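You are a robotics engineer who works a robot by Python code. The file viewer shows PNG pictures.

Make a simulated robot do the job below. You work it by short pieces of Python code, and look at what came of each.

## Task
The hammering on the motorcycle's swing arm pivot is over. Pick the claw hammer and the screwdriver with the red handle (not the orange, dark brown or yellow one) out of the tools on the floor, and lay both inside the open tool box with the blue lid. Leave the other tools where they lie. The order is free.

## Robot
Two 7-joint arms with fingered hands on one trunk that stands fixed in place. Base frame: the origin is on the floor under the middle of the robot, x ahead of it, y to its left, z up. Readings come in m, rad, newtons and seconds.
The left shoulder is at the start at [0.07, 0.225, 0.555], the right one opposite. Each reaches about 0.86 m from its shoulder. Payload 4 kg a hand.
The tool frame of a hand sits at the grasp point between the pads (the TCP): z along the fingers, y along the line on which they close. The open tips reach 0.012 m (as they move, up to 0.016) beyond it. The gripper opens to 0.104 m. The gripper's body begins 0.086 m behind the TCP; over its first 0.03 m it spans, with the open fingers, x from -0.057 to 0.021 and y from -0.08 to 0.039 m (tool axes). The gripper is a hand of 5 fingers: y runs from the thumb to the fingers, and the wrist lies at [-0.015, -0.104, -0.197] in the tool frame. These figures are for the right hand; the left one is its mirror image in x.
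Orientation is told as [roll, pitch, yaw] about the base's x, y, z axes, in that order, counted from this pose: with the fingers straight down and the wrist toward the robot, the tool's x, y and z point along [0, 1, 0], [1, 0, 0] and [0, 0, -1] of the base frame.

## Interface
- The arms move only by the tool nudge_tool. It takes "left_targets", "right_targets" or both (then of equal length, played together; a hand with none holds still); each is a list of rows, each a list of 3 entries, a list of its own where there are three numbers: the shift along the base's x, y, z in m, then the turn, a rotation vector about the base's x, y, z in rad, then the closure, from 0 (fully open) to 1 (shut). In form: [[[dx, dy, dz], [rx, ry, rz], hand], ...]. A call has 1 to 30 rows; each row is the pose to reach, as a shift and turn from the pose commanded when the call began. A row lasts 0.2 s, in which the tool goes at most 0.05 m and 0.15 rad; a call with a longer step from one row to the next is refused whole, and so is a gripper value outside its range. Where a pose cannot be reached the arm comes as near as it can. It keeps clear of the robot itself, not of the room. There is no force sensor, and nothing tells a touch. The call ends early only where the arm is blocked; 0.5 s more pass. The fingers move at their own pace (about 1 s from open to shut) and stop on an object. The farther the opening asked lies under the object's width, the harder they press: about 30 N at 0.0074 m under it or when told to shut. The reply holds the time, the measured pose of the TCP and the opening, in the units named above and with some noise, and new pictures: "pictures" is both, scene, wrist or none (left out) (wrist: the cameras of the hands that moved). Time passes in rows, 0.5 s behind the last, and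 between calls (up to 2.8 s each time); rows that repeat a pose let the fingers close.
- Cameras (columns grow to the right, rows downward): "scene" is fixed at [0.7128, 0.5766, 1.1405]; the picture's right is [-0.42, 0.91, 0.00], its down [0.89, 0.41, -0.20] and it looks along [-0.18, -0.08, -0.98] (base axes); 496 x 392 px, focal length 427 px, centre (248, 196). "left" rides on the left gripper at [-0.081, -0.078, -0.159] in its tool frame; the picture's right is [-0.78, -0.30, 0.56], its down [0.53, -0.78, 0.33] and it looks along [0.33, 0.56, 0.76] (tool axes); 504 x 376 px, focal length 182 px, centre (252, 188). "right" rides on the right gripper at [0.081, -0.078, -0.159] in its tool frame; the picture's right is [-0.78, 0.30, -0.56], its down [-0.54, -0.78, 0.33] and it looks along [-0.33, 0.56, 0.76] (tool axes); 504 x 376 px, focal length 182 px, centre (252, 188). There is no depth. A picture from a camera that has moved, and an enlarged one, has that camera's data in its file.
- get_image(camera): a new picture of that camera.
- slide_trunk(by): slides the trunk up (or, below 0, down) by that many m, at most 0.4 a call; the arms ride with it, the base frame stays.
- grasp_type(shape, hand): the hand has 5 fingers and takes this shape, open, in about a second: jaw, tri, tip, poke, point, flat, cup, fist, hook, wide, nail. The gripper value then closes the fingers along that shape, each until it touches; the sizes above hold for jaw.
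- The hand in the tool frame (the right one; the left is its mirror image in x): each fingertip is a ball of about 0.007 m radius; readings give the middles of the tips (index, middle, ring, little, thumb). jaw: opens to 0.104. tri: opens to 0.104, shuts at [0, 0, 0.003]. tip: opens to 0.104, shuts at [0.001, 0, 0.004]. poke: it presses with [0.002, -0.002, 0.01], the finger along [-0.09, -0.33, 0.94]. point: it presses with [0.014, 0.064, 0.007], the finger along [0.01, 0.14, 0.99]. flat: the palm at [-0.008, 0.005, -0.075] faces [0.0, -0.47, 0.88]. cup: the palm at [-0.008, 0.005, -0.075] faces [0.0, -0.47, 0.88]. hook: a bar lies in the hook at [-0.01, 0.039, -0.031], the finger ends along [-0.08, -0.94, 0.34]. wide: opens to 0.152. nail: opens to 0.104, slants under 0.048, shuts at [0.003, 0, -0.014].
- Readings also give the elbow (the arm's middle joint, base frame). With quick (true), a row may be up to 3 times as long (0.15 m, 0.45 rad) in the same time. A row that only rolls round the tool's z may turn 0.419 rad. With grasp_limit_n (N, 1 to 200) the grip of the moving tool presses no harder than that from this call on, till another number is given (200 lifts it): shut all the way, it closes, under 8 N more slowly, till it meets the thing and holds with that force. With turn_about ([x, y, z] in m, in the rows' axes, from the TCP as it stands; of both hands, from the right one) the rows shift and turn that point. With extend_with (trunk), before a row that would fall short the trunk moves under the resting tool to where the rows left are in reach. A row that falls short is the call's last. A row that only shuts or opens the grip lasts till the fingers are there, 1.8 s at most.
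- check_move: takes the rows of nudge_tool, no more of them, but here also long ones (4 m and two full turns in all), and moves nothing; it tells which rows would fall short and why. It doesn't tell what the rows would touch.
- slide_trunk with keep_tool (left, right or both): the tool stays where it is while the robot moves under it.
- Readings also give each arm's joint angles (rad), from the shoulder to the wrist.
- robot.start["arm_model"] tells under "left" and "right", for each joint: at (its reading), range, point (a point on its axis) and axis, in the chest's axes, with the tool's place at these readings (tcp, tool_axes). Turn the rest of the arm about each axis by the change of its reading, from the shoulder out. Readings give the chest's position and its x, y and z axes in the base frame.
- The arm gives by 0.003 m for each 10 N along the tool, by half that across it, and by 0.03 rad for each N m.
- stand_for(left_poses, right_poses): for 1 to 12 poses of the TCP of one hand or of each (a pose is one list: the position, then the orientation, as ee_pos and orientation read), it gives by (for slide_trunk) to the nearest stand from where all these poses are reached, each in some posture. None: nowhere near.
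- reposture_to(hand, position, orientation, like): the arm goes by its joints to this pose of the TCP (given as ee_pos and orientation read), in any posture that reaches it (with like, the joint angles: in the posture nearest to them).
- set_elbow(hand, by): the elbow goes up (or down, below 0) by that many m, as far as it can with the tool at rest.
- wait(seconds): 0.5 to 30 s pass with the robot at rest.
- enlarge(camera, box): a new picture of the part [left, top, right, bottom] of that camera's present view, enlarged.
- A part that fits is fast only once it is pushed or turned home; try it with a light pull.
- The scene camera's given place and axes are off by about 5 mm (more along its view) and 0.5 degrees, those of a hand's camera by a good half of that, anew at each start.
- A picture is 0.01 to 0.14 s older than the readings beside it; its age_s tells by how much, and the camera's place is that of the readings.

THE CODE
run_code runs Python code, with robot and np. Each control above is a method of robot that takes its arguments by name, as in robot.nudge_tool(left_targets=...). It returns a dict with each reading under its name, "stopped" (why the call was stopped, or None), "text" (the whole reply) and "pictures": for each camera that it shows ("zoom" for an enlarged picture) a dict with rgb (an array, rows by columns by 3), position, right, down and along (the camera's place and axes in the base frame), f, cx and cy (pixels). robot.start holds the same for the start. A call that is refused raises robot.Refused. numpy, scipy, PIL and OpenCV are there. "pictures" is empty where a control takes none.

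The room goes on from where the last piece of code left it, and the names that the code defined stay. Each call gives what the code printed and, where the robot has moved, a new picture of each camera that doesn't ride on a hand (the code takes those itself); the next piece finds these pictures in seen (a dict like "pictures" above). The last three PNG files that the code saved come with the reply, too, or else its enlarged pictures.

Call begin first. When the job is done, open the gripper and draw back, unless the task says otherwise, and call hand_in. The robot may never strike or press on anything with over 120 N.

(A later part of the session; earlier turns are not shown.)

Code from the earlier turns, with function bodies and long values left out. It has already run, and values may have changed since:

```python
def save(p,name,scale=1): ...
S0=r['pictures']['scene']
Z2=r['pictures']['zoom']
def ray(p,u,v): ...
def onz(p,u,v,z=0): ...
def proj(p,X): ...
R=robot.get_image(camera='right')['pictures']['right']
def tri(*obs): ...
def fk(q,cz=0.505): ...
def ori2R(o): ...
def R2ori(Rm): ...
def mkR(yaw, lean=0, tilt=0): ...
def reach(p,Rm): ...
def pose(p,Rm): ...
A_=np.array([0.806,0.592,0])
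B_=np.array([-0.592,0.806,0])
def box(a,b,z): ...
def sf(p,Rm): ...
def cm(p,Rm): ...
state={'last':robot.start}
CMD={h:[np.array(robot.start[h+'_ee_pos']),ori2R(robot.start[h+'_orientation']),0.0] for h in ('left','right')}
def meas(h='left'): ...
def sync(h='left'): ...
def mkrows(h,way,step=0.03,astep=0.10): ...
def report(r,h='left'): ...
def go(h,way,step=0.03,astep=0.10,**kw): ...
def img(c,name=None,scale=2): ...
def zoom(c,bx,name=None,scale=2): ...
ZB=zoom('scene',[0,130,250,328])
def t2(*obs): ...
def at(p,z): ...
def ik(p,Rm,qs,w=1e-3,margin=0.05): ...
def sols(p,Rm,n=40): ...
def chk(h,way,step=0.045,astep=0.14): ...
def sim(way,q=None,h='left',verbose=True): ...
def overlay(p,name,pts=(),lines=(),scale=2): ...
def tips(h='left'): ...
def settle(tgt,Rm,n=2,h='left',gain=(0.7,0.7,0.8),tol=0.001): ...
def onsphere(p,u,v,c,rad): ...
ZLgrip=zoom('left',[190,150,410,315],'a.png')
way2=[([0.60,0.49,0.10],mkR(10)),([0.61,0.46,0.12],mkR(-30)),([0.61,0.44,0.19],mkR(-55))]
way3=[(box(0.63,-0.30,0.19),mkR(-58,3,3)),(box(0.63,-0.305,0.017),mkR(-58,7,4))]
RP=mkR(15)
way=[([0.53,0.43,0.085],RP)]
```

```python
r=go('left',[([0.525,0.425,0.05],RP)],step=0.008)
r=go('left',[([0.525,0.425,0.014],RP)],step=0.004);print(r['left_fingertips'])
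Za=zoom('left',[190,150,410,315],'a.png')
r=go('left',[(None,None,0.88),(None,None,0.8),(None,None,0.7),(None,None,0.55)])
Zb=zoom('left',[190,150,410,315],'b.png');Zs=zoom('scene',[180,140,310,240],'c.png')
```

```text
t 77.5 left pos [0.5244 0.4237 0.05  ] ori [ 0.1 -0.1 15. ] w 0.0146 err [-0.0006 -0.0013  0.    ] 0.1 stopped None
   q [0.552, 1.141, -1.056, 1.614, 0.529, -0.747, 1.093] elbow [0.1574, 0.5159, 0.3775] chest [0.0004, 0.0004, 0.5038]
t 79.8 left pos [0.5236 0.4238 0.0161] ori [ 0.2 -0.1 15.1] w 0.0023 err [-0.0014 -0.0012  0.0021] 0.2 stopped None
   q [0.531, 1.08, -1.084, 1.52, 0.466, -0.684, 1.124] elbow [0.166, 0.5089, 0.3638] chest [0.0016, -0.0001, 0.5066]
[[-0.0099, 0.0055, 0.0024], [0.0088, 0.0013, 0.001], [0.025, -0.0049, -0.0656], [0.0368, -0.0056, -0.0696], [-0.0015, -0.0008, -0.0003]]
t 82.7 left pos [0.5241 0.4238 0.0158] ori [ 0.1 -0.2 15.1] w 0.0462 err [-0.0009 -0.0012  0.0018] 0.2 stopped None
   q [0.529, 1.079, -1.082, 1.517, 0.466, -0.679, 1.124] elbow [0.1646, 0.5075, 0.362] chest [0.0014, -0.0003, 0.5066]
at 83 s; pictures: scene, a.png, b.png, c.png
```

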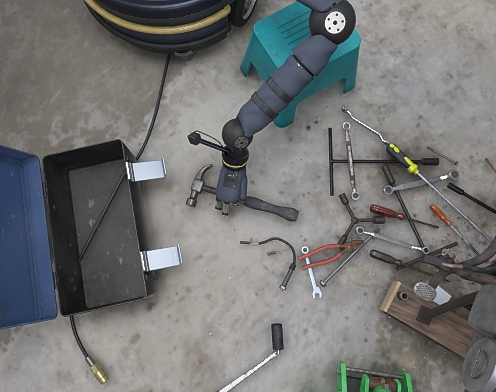

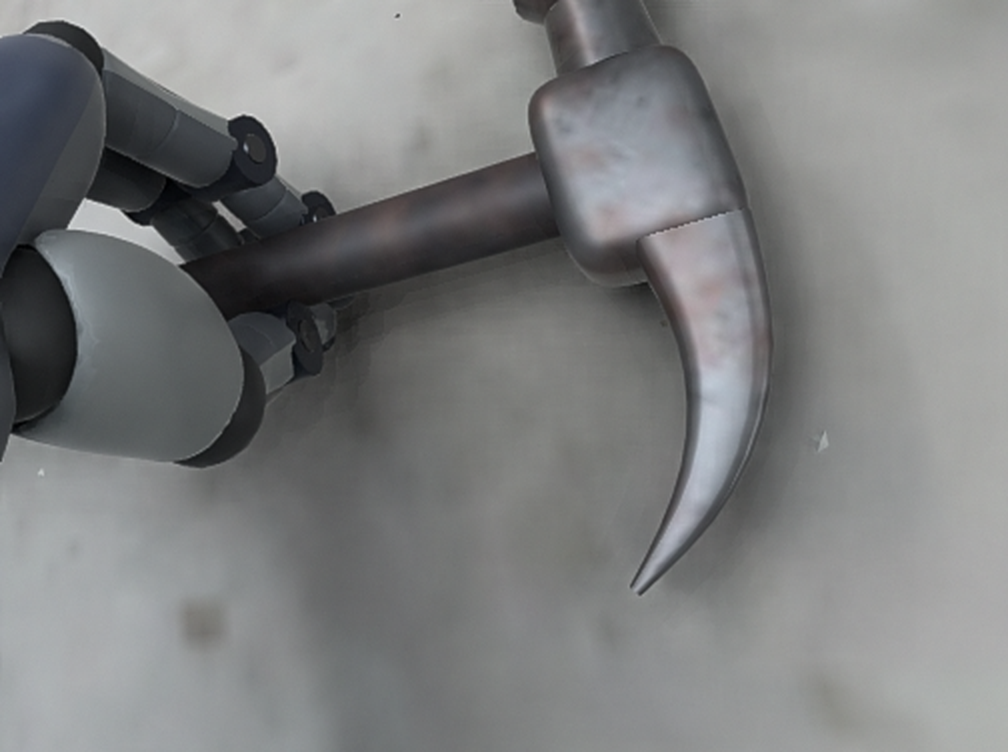

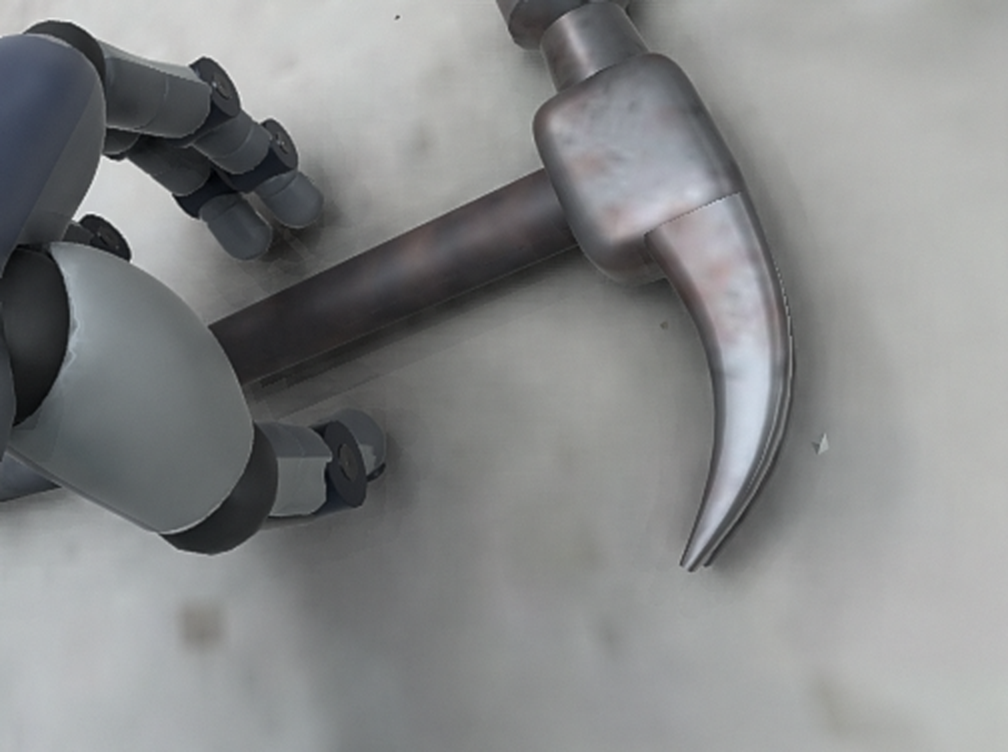

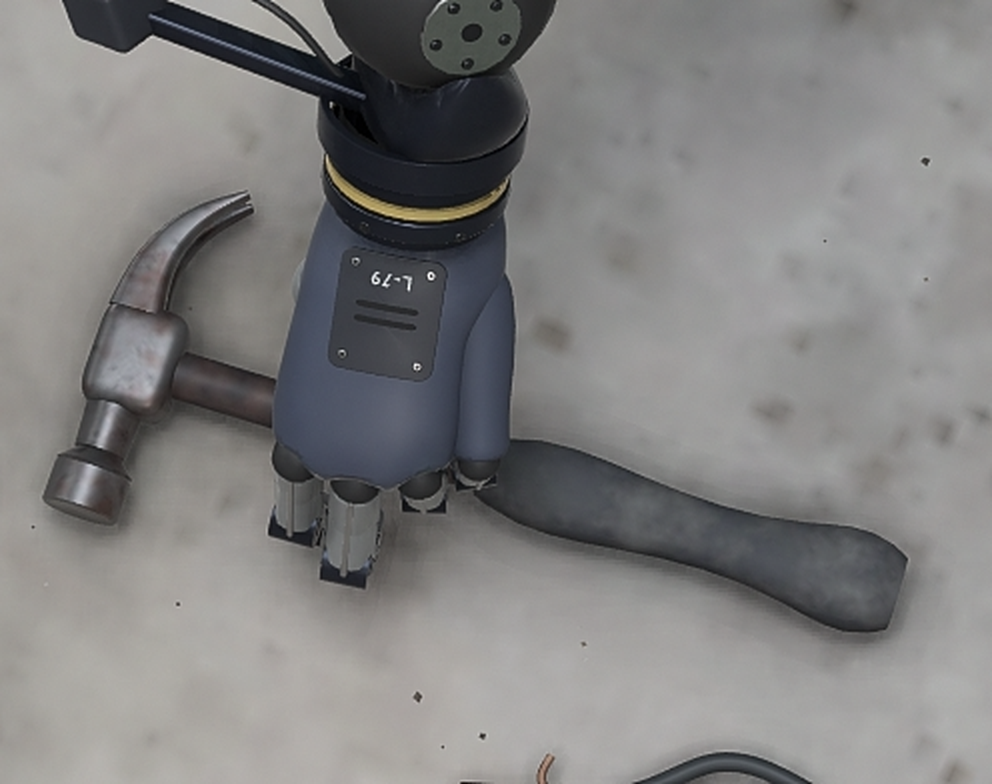

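```python
n1=onz(Zb,563/2,208/2,0.0145);m1=onz(Zb,230/2,355/2,0.0145);n2=onz(Zs,176/2,376/2,0.0145);b2=onz(Zs,897/2,594/2,0.0145)
print(n1,m1,n2,b2,np.degrees(np.arctan2(*(n1-m1)[1::-1])),np.degrees(np.arctan2(*(n2-b2)[1::-1])))
# the same junction measure for the earlier grips
print('grip3',np.linalg.norm((onz(ZLgrip,507/2,176/2,0.0145)-np.array([0.4447,0.6294,0.0145]))))
print('now',np.linalg.norm((n1-meas()[0])[:2]))
```

```text
[0.5348 0.3598 0.0145] [0.523  0.4454 0.0145] [0.5358 0.3612 0.0145] [0.5004 0.6241 0.0145] -82.18263577046783 -82.32674851548941
grip3 0.058446551472889095
now 0.06491707141517747
at 83 s; pictures: none, as the robot has not moved
```

```python
hn=(n1+n2)/2;th=-82.25;hd=np.array([np.cos(np.radians(th)),np.sin(np.radians(th)),0]);hnv=np.array([-hd[1],hd[0],0])
hg=hn-0.0505*hd;RH=mkR(th+90,0,0)
r=go('left',[(at(hg,0.016),RH)],step=0.005,astep=0.04)
settle(at(hg,0.0112),RH,3)
print(np.array(tips()))
r=go('left',[(None,None,0.7),(None,None,0.8),(None,None,1.0),(None,None,1.0)]);print(r['left_fingertips'], 'dist',(hn-meas()[0])@hd)
ZLgrip=zoom('left',[190,150,410,315],'a.png')
r=go('left',[(CMD['left'][0]+np.array([0,0,0.035]),RH)],step=0.005);print(r['left_fingertips'])
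ZL5=zoom('left',[190,150,410,315],'b.png')
r=robot.wait(seconds=4);state['last']=r
Zc=zoom('left',[190,150,410,315],'c.png')
```

```text
t 84.0 left pos [0.5281 0.4085 0.0175] ori [ 0.1 -0.1  7.7] w 0.0462 err [-0.0004 -0.002   0.0015] 0.2 stopped None
   q [0.562, 1.079, -1.121, 1.517, 0.532, -0.614, 0.984] elbow [0.1691, 0.5064, 0.3667] chest [0.0014, -0.0003, 0.5066]
t 84.6 left pos [0.5289 0.4102 0.0129] ori [0.1 0.  7.7] w 0.0462 err [ 0.0002 -0.0018  0.0019] 0.1 stopped None
   q [0.56, 1.07, -1.122, 1.497, 0.531, -0.604, 0.981] elbow [0.1688, 0.5065, 0.3604] chest [0.0014, -0.0003, 0.5066]
t 85.0 left pos [0.5283 0.4119 0.0122] ori [ 0.2 -0.1  7.7] w 0.0464 err [-0.0001 -0.0003  0.0026] 0.2 stopped None
   q [0.557, 1.07, -1.122, 1.494, 0.529, -0.6, 0.981] elbow [0.1688, 0.5065, 0.3604] chest [0.0014, -0.0003, 0.5066]
t 85.5 left pos [0.528  0.4097 0.0117] ori [0.2 0.  7.6] w 0.0464 err [-0.0006 -0.0015  0.0029] 0.3 stopped None
   q [0.557, 1.068, -1.121, 1.496, 0.525, -0.602, 0.983] elbow [0.1702, 0.5061, 0.3635] chest [0.0013, -0.0004, 0.5066]
[[0.5594 0.4049 0.0076]
 [0.5575 0.4229 0.0072]
 [0.5173 0.4333 0.0679]
 [0.5162 0.4445 0.0742]
 [0.497  0.4062 0.0091]]
t 87.3 left pos [0.5285 0.4088 0.0118] ori [ 0.1 -0.1  7.6] w 0.0158 err [-0.0001 -0.0024  0.003 ] 0.2 stopped None
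   q [0.553, 1.066, -1.119, 1.496, 0.517, -0.6, 0.99] elbow [0.1681, 0.5038, 0.3619] chest [0.0013, -0.0003, 0.5066]
[[-0.0089, 0.0141, 0.0034], [0.0098, 0.0136, 0.0027], [0.0249, -0.0053, -0.0655], [0.0372, -0.0062, -0.0698], [-0.0011, -0.0092, 0.0008]] dist 0.04878207524509323
t 89.0 left pos [0.5277 0.4098 0.0455] ori [0.2 0.  7.7] w 0.0154 err [-0.0009 -0.0014  0.0017] 0.2 stopped None
   q [0.583, 1.133, -1.103, 1.597, 0.579, -0.667, 0.965] elbow [0.1645, 0.517, 0.3795] chest [0.0016, -0.0001, 0.5066]
[[-0.0091, 0.0151, 0.0024], [0.0098, 0.0136, 0.0027], [0.025, -0.0044, -0.0656], [0.0374, -0.0055, -0.0712], [-0.0011, -0.0092, 0.0008]]
at 93 s; pictures: scene, a.png, b.png, c.png
```

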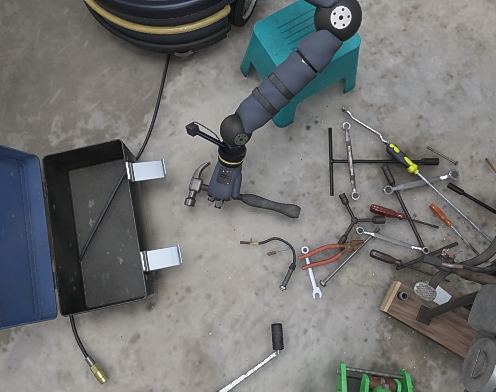

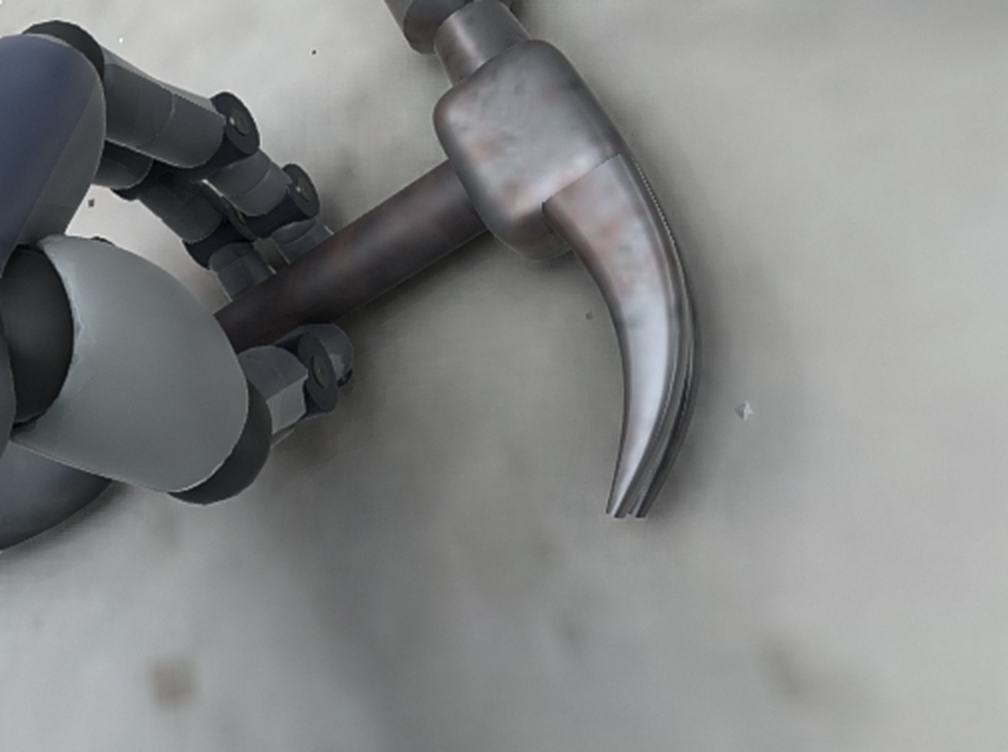

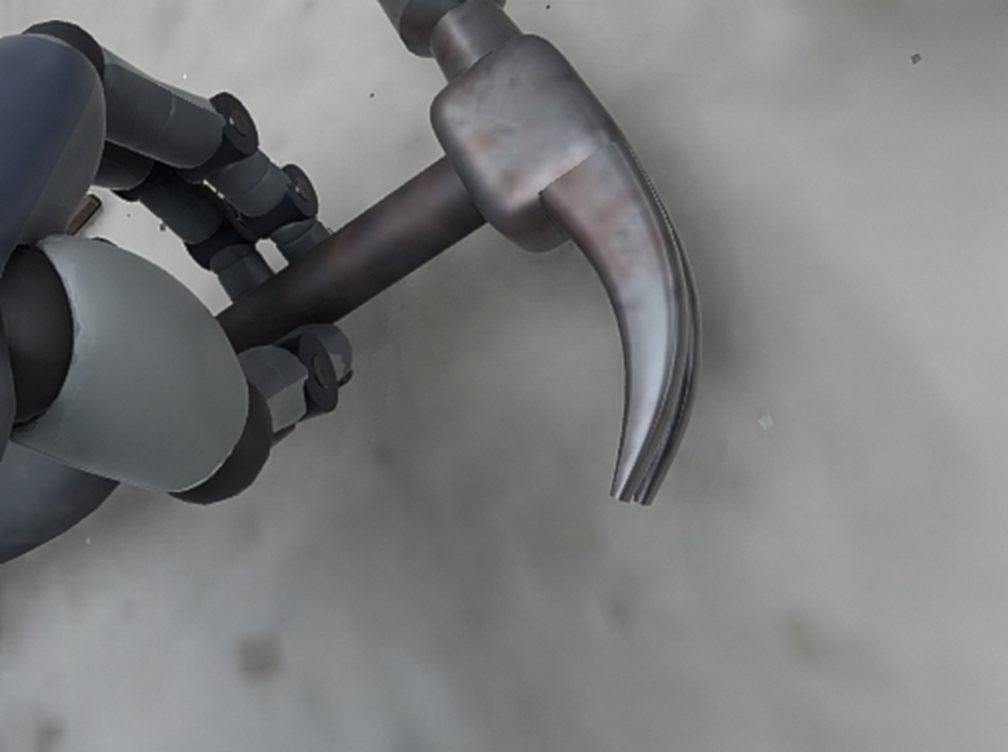

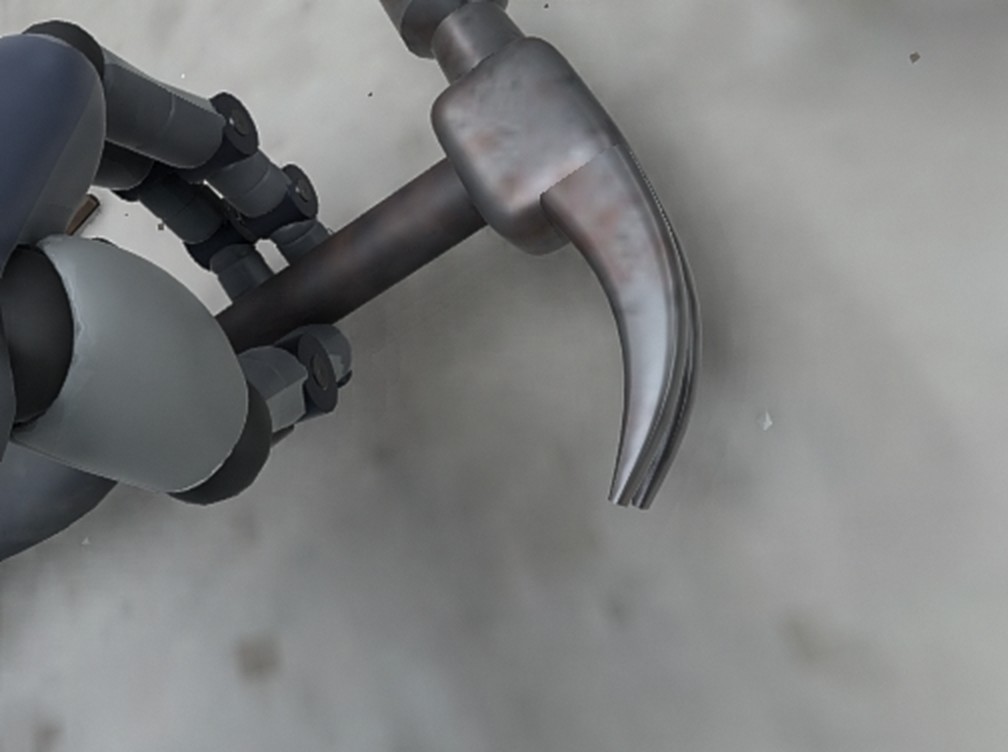

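```python
way=[([0.535,0.41,0.12],mkR(0)),([0.545,0.39,0.195],mkR(-20)),([0.58,0.33,0.195],mkR(-54))]
way3=[(box(0.62,-0.30,0.195),mkR(-56,3,3)),(box(0.62,-0.303,0.017),mkR(-57,5,4))]
if chk('left',way+way3):
    r=go('left',way,step=0.012,astep=0.05);print(r['left_fingertips'])
    Zb=zoom('left',[190,150,410,315],'b.png');Lx=img('left','l.png')
```

```text
20 every row is in reach
t 98.7 left pos [0.5787 0.3269 0.197 ] ori [  0.   -0.1 -54.4] w 0.0142 err [-0.0013 -0.0031  0.002 ] 0.4 stopped None
   q [0.977, 1.028, -1.037, 1.419, 1.707, -1.031, -0.761] elbow [0.229, 0.5, 0.4114] chest [0.0017, -0.0001, 0.5071]
[[-0.0079, 0.0131, 0.0031], [0.0059, 0.0136, 0.0027], [0.025, -0.0044, -0.0656], [0.0374, -0.0055, -0.0712], [-0.0005, -0.0107, 0.0013]]
at 99 s; pictures: scene, b.png, l.png
```

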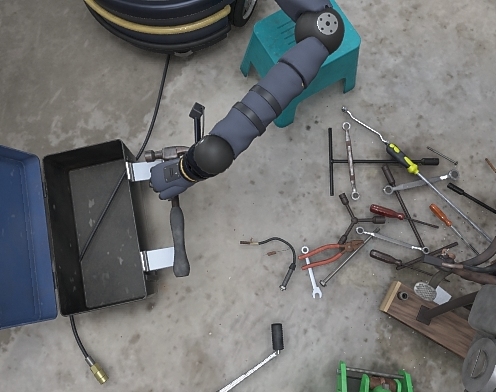

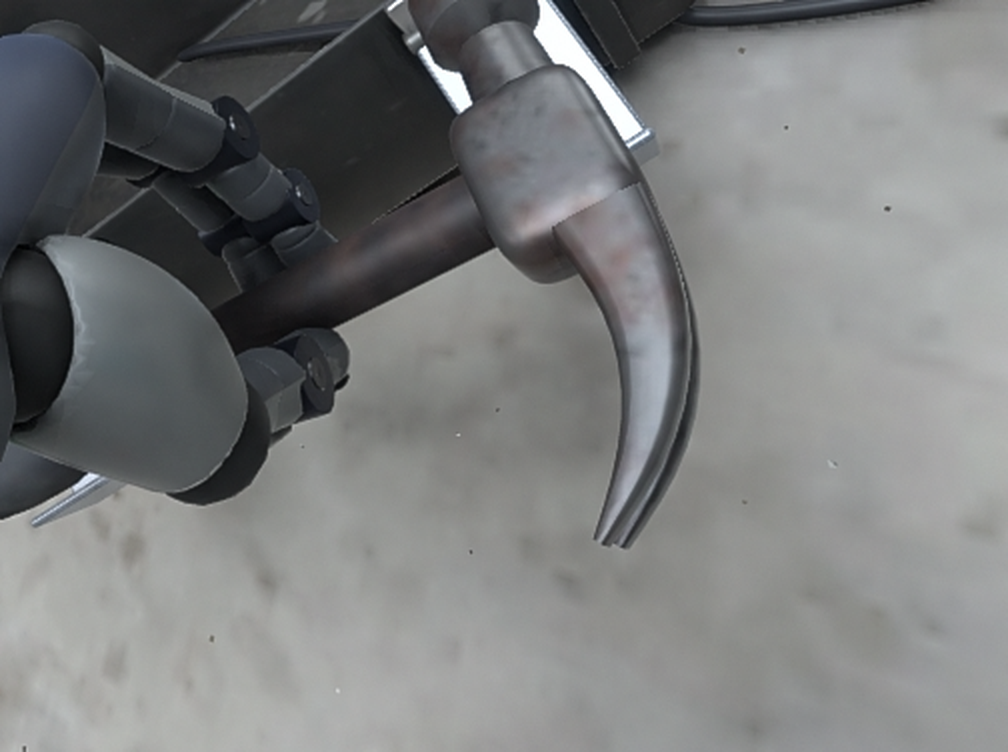

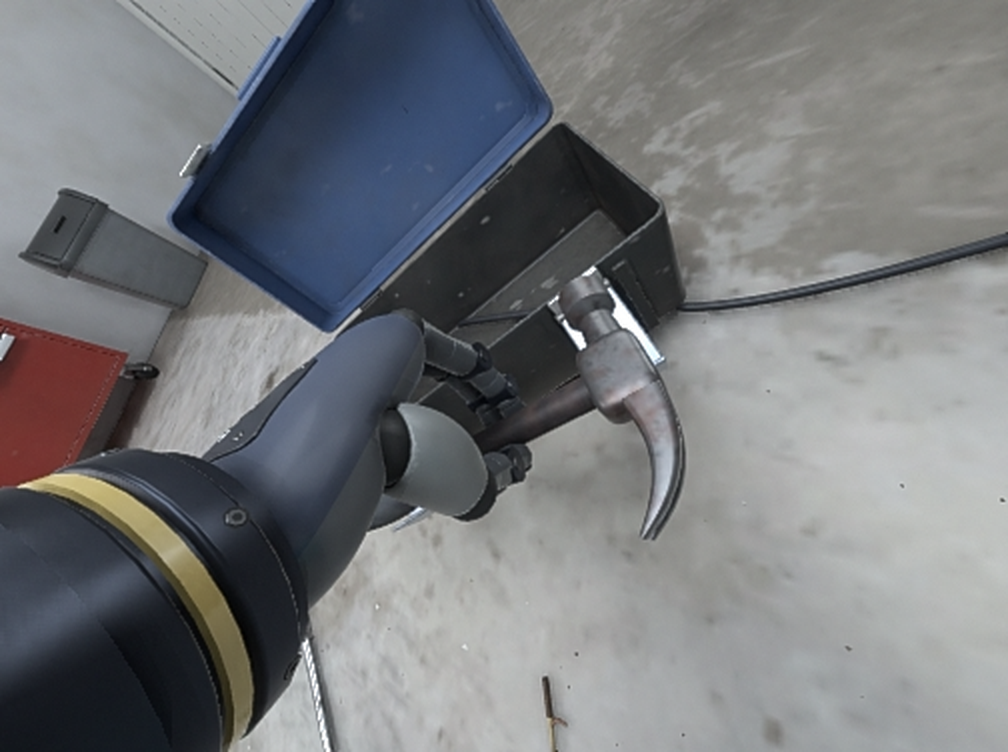

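```python
def ab(X): return np.array([X@A_,X@B_,X[2]])
print('f1',ab(t2((Z2,247,181),(Lx,598,210))[0]),ab(onz(Lx,598/2,210/2,0.004)))
print('r1',ab(t2((ZB,0,0),(Lx,560,123))[0]) if 0 else ab(onz(Lx,560/2,123/2,0.118)),'r2',ab(onz(Lx,662/2,203/2,0.118)))
RB=mkR(-54,0,3)
r=go('left',[(box(0.625,-0.295,0.19),RB)],step=0.015,astep=0.05);print(r['left_fingertips'])
Lx=img('left','l.png');Zs=zoom('scene',[10,120,250,320],'b.png');Rx=zoom('right',[150,0,330,180],'r.png')
```

```text
f1 [ 0.5274 -0.3728  0.0198] [ 0.5245 -0.3906  0.004 ]
r1 [ 0.5148 -0.4076  0.118 ] r2 [ 0.5055 -0.2242  0.118 ]
t 102.0 left pos [0.6783 0.1299 0.1931] ori [  0.3   3.  -54.3] w 0.0137 err [-0.0001 -0.0023  0.0031] 0.4 stopped None
   q [1.194, 0.452, -1.183, 1.04, 1.438, -1.042, -0.501] elbow [0.355, 0.3575, 0.4039] chest [-0.0005, -0.0001, 0.5074]
[[-0.0093, 0.0137, 0.0046], [0.0083, 0.0131, 0.0019], [0.025, -0.0044, -0.0656], [0.0374, -0.0055, -0.0712], [-0.0048, -0.0106, 0.0005]]
at 102 s; pictures: scene, l.png, b.png, r.png
```

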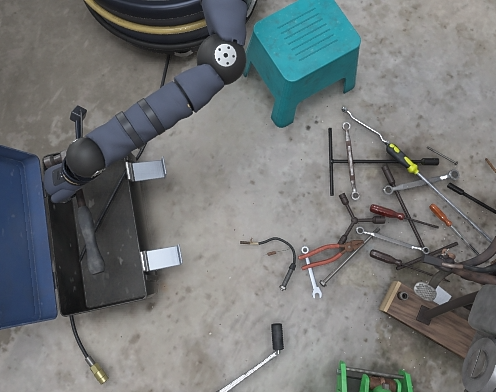

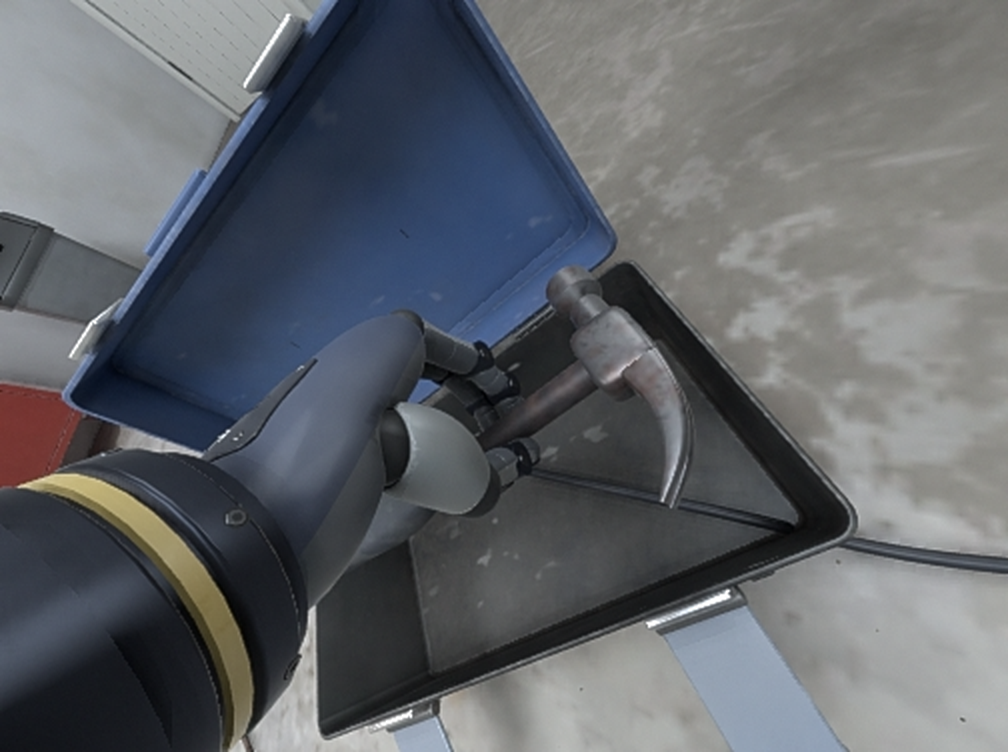

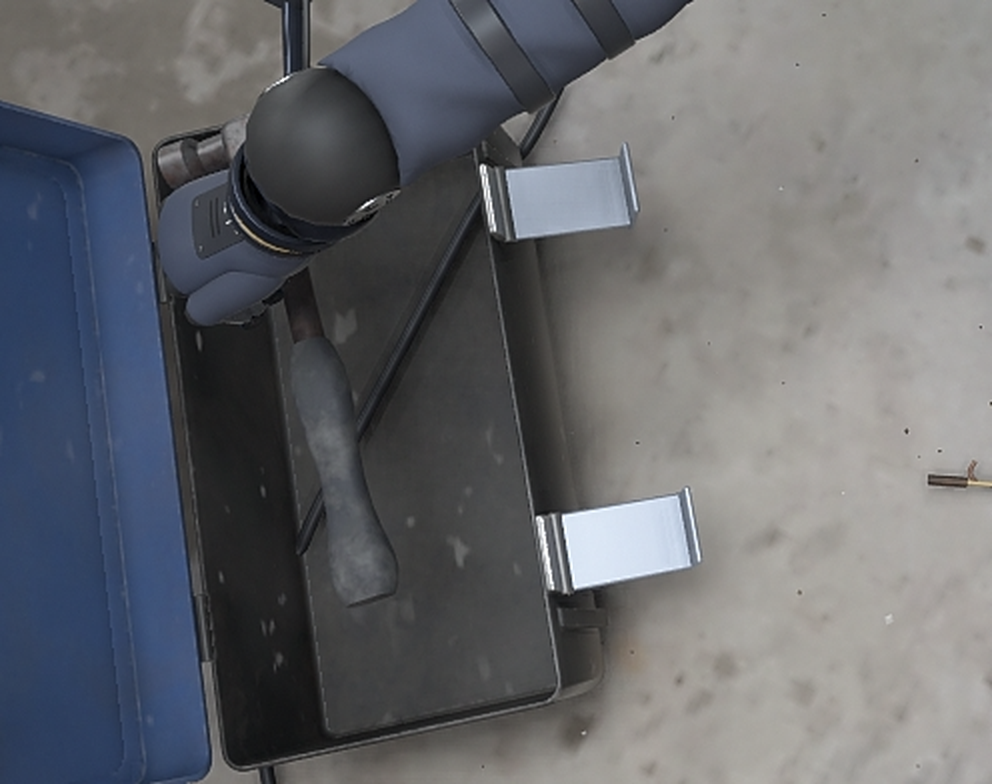

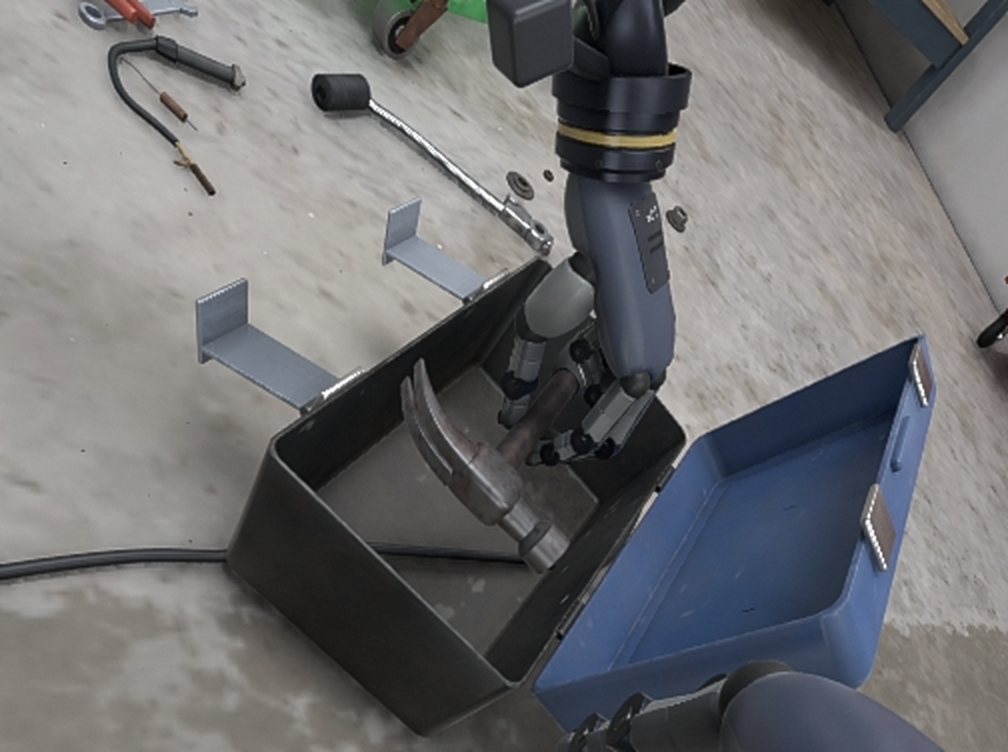

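```python
for n,(u,v,z) in dict(r1=(630,264,.118),r2=(853,528,.118),r3=(325,735,.118),mid_latchwall=(600,627,.118),near=(740,392,.118),fl2=(798,525,.004),fl3=(430,674,.004),flnear=(720,410,.004),fllatch=(600,602,.004)).items(): print(n,ab(onz(Lx,u/2,v/2,z)))
print('r2',ab(t2((Z2,430,70),(Lx,853,528),(R,195,519))[0]),'r3',ab(t2((Zs,556,695),(Lx,325,735))[0]),'r1',ab(t2((Zs,158,143),(Lx,630,264),(Rx,513,685))[0]))
zc=meas()[0][2]+0.003
for n,(u,v) in dict(face=(570,275),top=(650,340),claw=(670,505),butt=(320,590)).items(): print(n,ab(onz(Lx,u/2,v/2,zc)))
print('butt scene',ab(onz(Zs,370/2,600/2,zc)),'tcp',ab(meas()[0]))
```

```text
r1 [ 0.5147 -0.4004  0.118 ]
r2 [ 0.5124 -0.2061  0.118 ]
r3 [ 0.9109 -0.2     0.118 ]
mid_latchwall [ 0.6483 -0.2041  0.118 ]
near [ 0.5126 -0.2829  0.118 ]
fl2 [ 0.5247 -0.2084  0.004 ]
fl3 [ 0.9022 -0.2051  0.004 ]
flnear [ 0.5192 -0.3039  0.004 ]
fllatch [ 0.6902 -0.2091  0.004 ]
r2 [ 0.5092 -0.2033  0.1155] r3 [ 0.9012 -0.199   0.1236] r1 [ 0.5131 -0.3983  0.1177]
face [ 0.5502 -0.3615  0.1961]
top [ 0.5371 -0.3033  0.1961]
claw [ 0.5665 -0.2401  0.1961]
butt [ 0.7856 -0.2803  0.1961]
butt scene [ 0.8304 -0.2735  0.1961] tcp [ 0.6236 -0.2969  0.1931]
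at 102 s; pictures: none, as the robot has not moved
```

```python
RB=mkR(-59,3,3)
print(reach(box(0.622,-0.302,0.015),RB))
way=[(box(0.622,-0.302,0.17),RB),(box(0.622,-0.302,0.07),RB)]
if chk('left',way+[(box(0.622,-0.302,0.013),RB)]):
    r=go('left',way,step=0.01,astep=0.04);print(r['left_fingertips'],ab(meas()[0]))
    Lx=img('left','l.png');Zs=zoom('scene',[10,120,250,320],'b.png');Rx=zoom('right',[150,20,330,180],'r.png')
```

```text
(array([0.6357, 0.2073, 0.2177]), np.float64(0.6347361399303474))
6 every row is in reach
t 105.8 left pos [0.6809 0.1246 0.0711] ori [  3.4   3.  -59. ] w 0.0018 err [ 0.0008 -0.0002  0.0011] 0.5 stopped None
   q [1.047, 0.305, -1.18, 0.745, 1.47, -0.864, -0.836] elbow [0.3519, 0.3063, 0.354] chest [0.0001, 0.0004, 0.5063]
[[-0.0088, 0.006, 0.003], [0.008, 0.0029, 0.0019], [0.025, -0.0044, -0.0656], [0.0374, -0.0055, -0.0712], [-0.0012, 0.0015, -0.001]] [ 0.6226 -0.3027  0.0711]
at 106 s; pictures: scene, l.png, b.png, r.png
```

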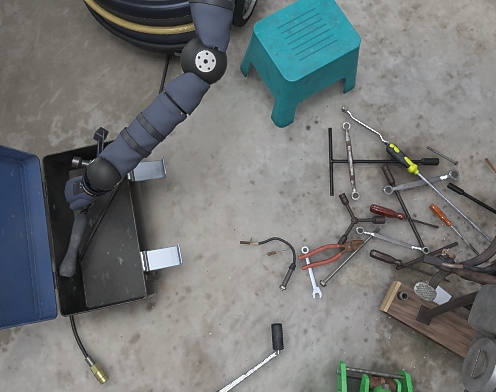

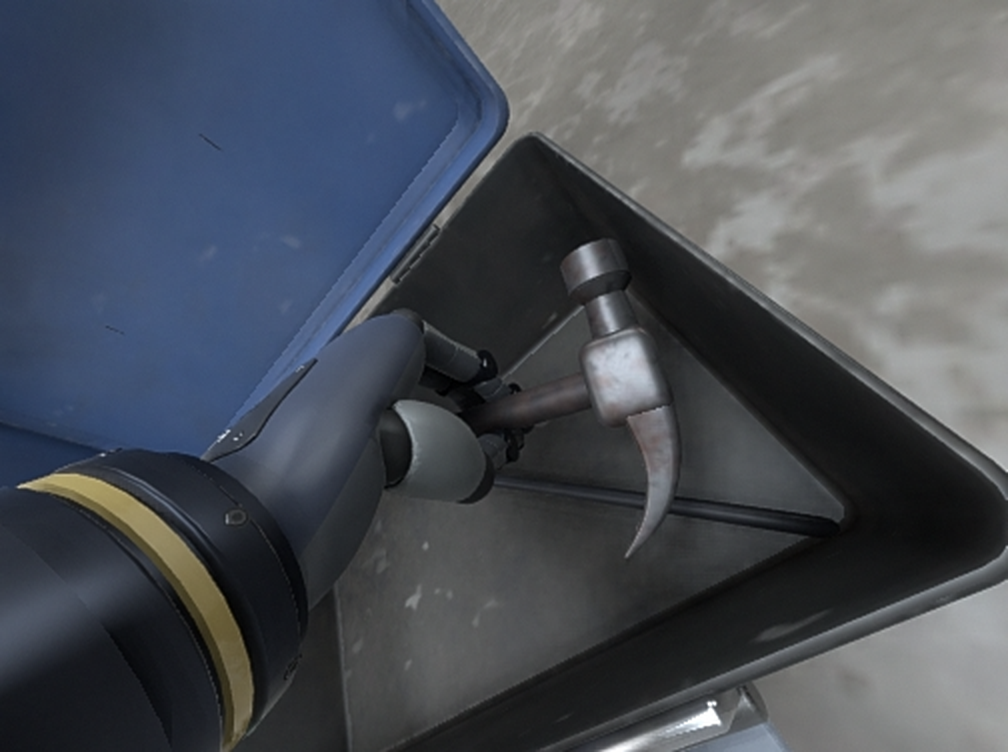

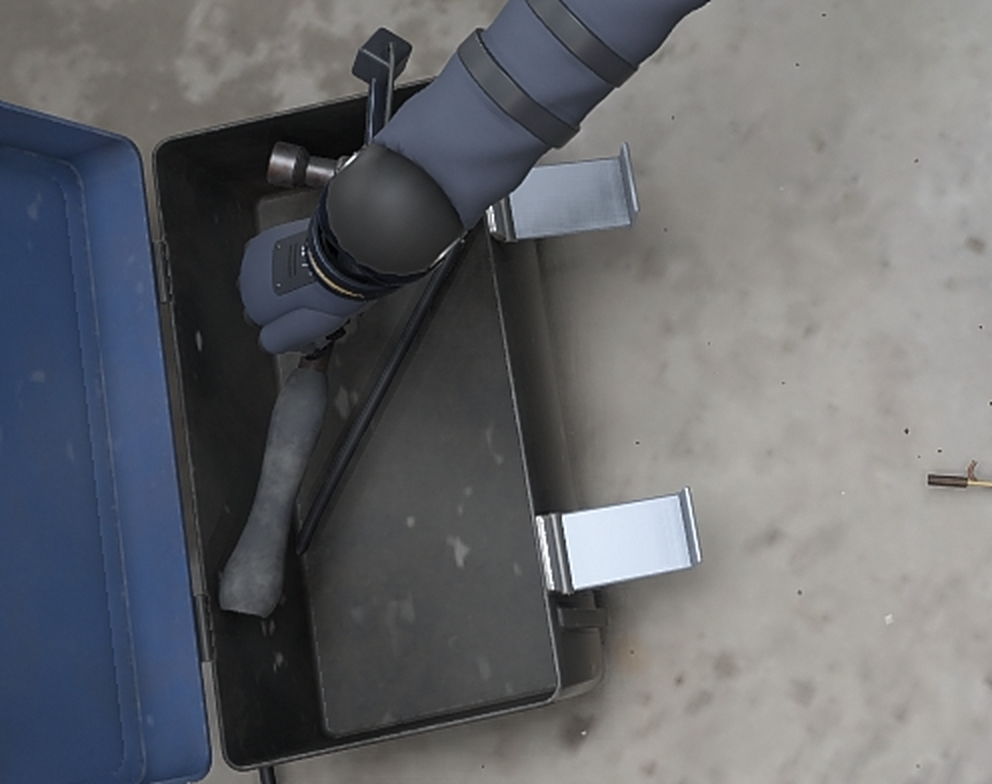

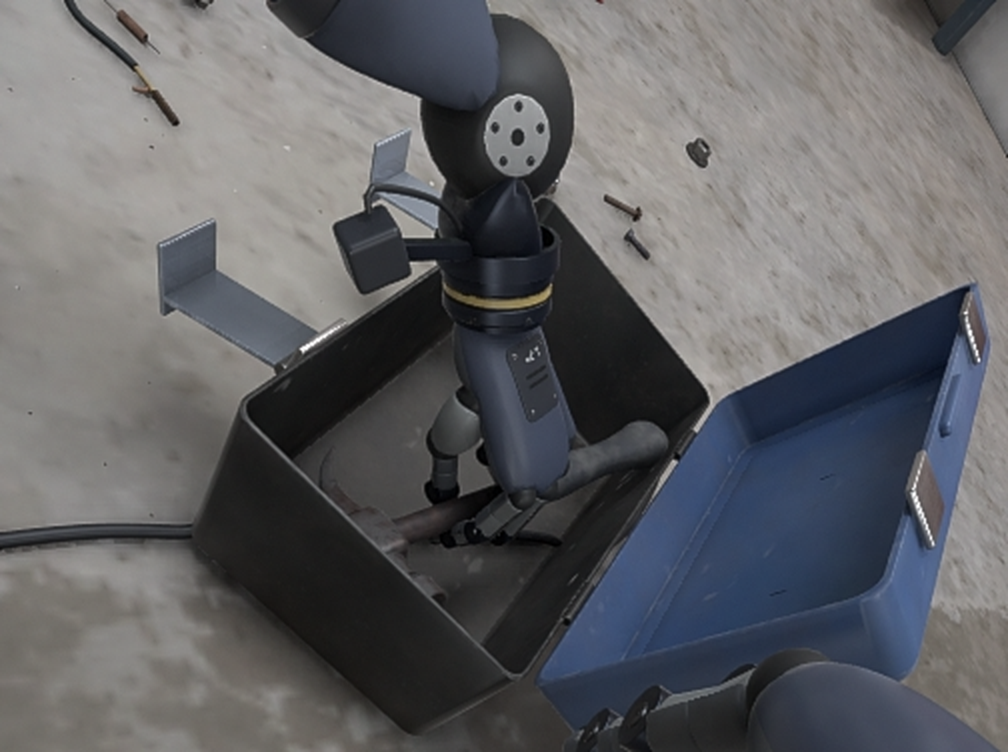

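```python
X,e=t2((Zs,248,606),(Rx,655,440));print('butt',ab(X),e)
X,e=t2((Zs,313,372),(Rx,545,487));print('gripend',ab(X),e)
X,e=t2((Zs,285,165),(Lx,593,268));print('face',ab(X),e)
X,e=t2((Rx,331,447),(Lx,627,559));print('claw',ab(X),e)
X,e=t2((Rx,398,530),(Lx,590,392));print('neck',ab(X),e)
```

```text
butt [ 0.8111 -0.3792  0.1052] [0.0019, 0.0019]
gripend [ 0.6753 -0.3329  0.0983] [0.0096, 0.0096]
face [ 0.5363 -0.3228  0.1061] [0.0025, 0.0025]
claw [ 0.5963 -0.2298  0.0689] [0.0027, 0.0027]
neck [ 0.5689 -0.2933  0.0825] [0.0002, 0.0002]
at 106 s; pictures: none, as the robot has not moved
```

```python
RB=mkR(-48,2,2)
way=[(box(0.625,-0.302,0.065),RB),(box(0.625,-0.302,0.035),RB)]
if chk('left',way+[(box(0.625,-0.302,0.013),RB)]):
    r=go('left',way,step=0.006,astep=0.03);print(r['left_fingertips'],ab(meas()[0]))
    Lx=img('left','l.png');Zs=zoom('scene',[10,120,250,320],'b.png');Rx=zoom('right',[150,20,330,180],'r.png')
```

```text
4 every row is in reach
t 108.5 left pos [0.681  0.1254 0.0385] ori [  2.    2.  -48.2] w 0.0009 err [-0.0015 -0.0012  0.0035] 0.3 stopped None
   q [0.998, 0.29, -1.203, 0.717, 1.403, -0.733, -0.642] elbow [0.344, 0.3043, 0.3351] chest [0.0001, 0.0004, 0.5062]
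[[-0.0088, 0.006, 0.003], [0.0059, 0.0037, 0.0022], [0.025, -0.0044, -0.0656], [0.0374, -0.0055, -0.0712], [-0.0024, 0.0008, -0.0011]] [ 0.6231 -0.3021  0.0385]
at 109 s; pictures: scene, l.png, b.png, r.png
```

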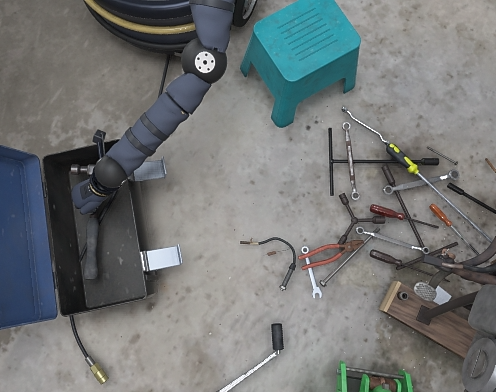

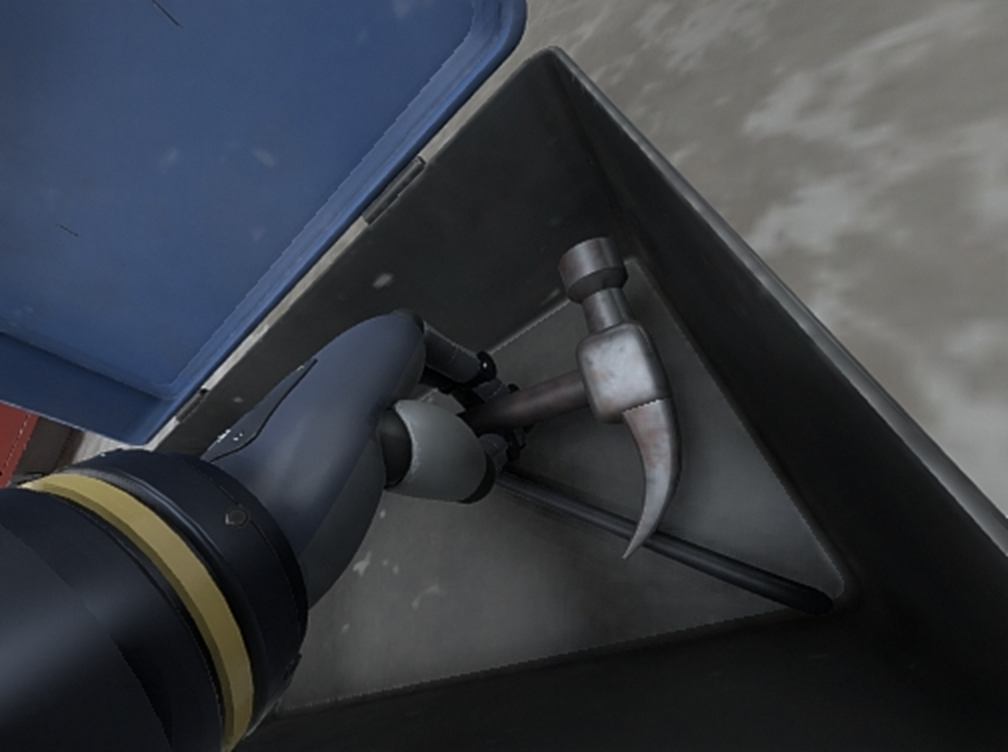

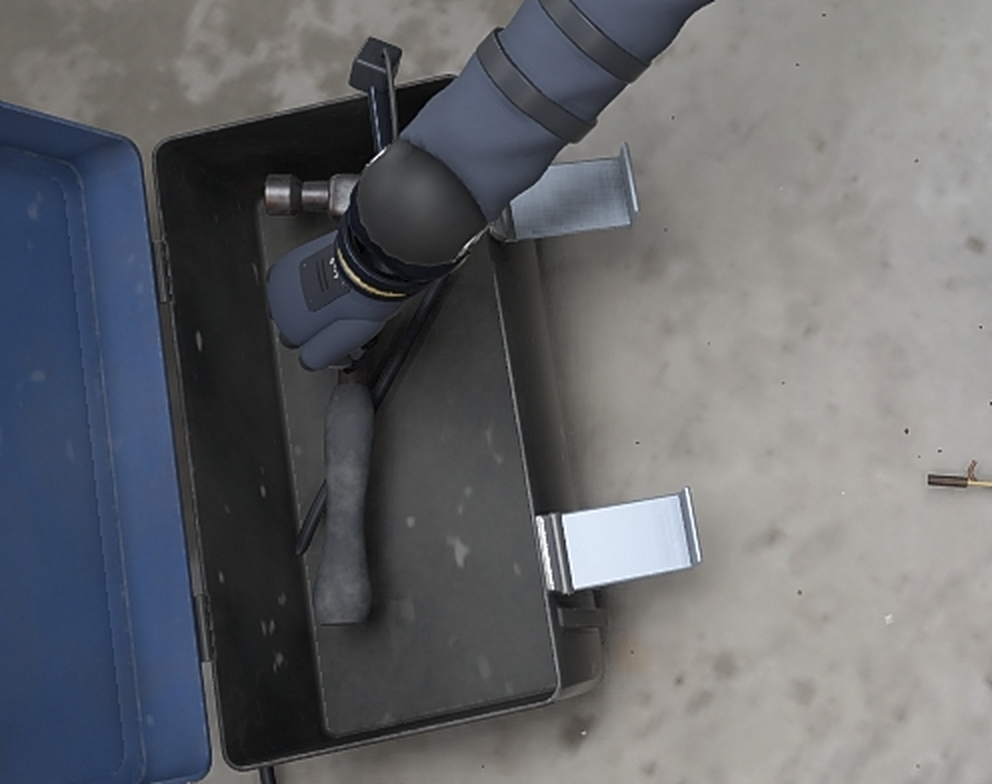

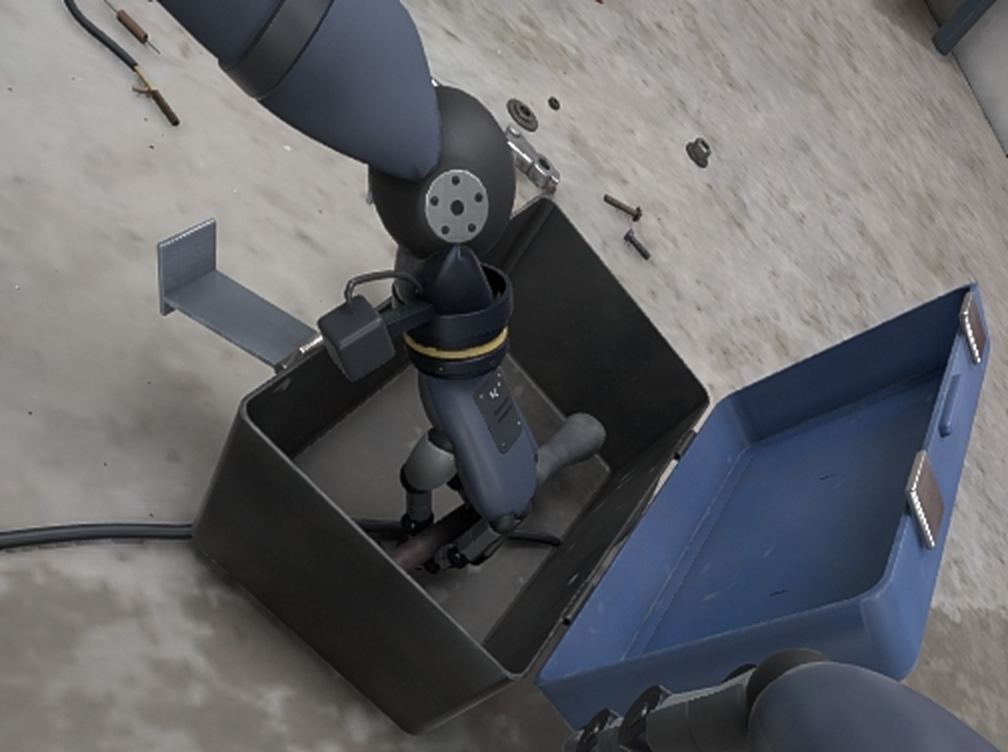

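```python
RB=mkR(-48,0,2)
way=[(box(0.625,-0.302,0.0145),RB)]
if chk('left',way):
    r=go('left',way,step=0.004,astep=0.03);print(r['left_fingertips'],ab(meas()[0]))
    La=img('left','a.png')
    for g in (0.93,0.87,0.81,0.75,0.68,0.6):
        r=go('left',[(None,None,g)])
    print(r['left_fingertips'])
    Lx=img('left','l.png');Zs=zoom('scene',[10,120,250,320],'b.png')
```

```text
1 every row is in reach
t 110.0 left pos [0.6817 0.1253 0.0196] ori [  0.3   2.1 -48.2] w 0.0004 err [-0.0008 -0.0013  0.0051] 0.4 stopped None
   q [0.988, 0.218, -1.148, 0.557, 1.477, -0.737, -0.789] elbow [0.3473, 0.279, 0.3311] chest [-0.0002, 0.0004, 0.5063]
[[-0.0077, 0.006, 0.0029], [0.0059, 0.0037, 0.0022], [0.025, -0.0044, -0.0656], [0.0374, -0.0055, -0.0712], [-0.0024, 0.0008, -0.0011]] [ 0.6236 -0.3026  0.0196]
t 111.1 left pos [0.6824 0.125  0.019 ] ori [  0.1   1.8 -48.3] w 0.0079 err [-0.0001 -0.0016  0.0045] 0.3 stopped None
   q [0.988, 0.213, -1.143, 0.545, 1.484, -0.738, -0.803] elbow [0.3455, 0.2772, 0.3331] chest [-0.0004, 0.0003, 0.5063]
t 112.0 left pos [0.6833 0.1237 0.0209] ori [  0.2   1.6 -48.2] w 0.0169 err [ 0.0008 -0.0029  0.0064] 0.5 stopped None
   q [0.99, 0.213, -1.141, 0.543, 1.484, -0.737, -0.803] elbow [0.3472, 0.2775, 0.3337] chest [-0.0004, 0.0003, 0.5062]
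t 112.7 left pos [0.6821 0.1237 0.0193] ori [  0.3   1.9 -48.1] w 0.0203 err [-0.0004 -0.0029  0.0048] 0.3 stopped None
   q [0.99, 0.209, -1.143, 0.541, 1.482, -0.738, -0.803] elbow [0.3488, 0.2763, 0.3352] chest [-0.0004, 0.0003, 0.5062]
t 113.2 left pos [0.6822 0.1233 0.0196] ori [  0.3   1.9 -48.1] w 0.029 err [-0.0003 -0.0033  0.0051] 0.3 stopped None
   q [0.991, 0.209, -1.143, 0.541, 1.482, -0.738, -0.801] elbow [0.3488, 0.2763, 0.3352] chest [-0.0004, 0.0003, 0.5062]
t 113.8 left pos [0.6836 0.1241 0.0212] ori [  0.3   1.9 -48.1] w 0.0345 err [ 0.0011 -0.0025  0.0067] 0.4 stopped None
   q [0.991, 0.209, -1.143, 0.539, 1.482, -0.738, -0.801] elbow [0.3488, 0.2763, 0.3352] chest [-0.0004, 0.0003, 0.5062]
t 114.5 left pos [0.6838 0.1239 0.021 ] ori [  0.3   1.8 -48.2] w 0.043 err [ 0.0013 -0.0027  0.0065] 0.5 stopped None
   q [0.991, 0.208, -1.143, 0.539, 1.484, -0.737, -0.805] elbow [0.3482, 0.2733, 0.3357] chest [-0.0003, 0.0003, 0.5062]
[[-0.009, 0.0266, 0.0033], [0.0091, 0.0284, 0.0038], [0.0246, -0.0071, -0.0554], [0.036, -0.007, -0.0615], [0.001, -0.0296, 0.0037]]
at 115 s; pictures: scene, a.png, l.png, b.png
```

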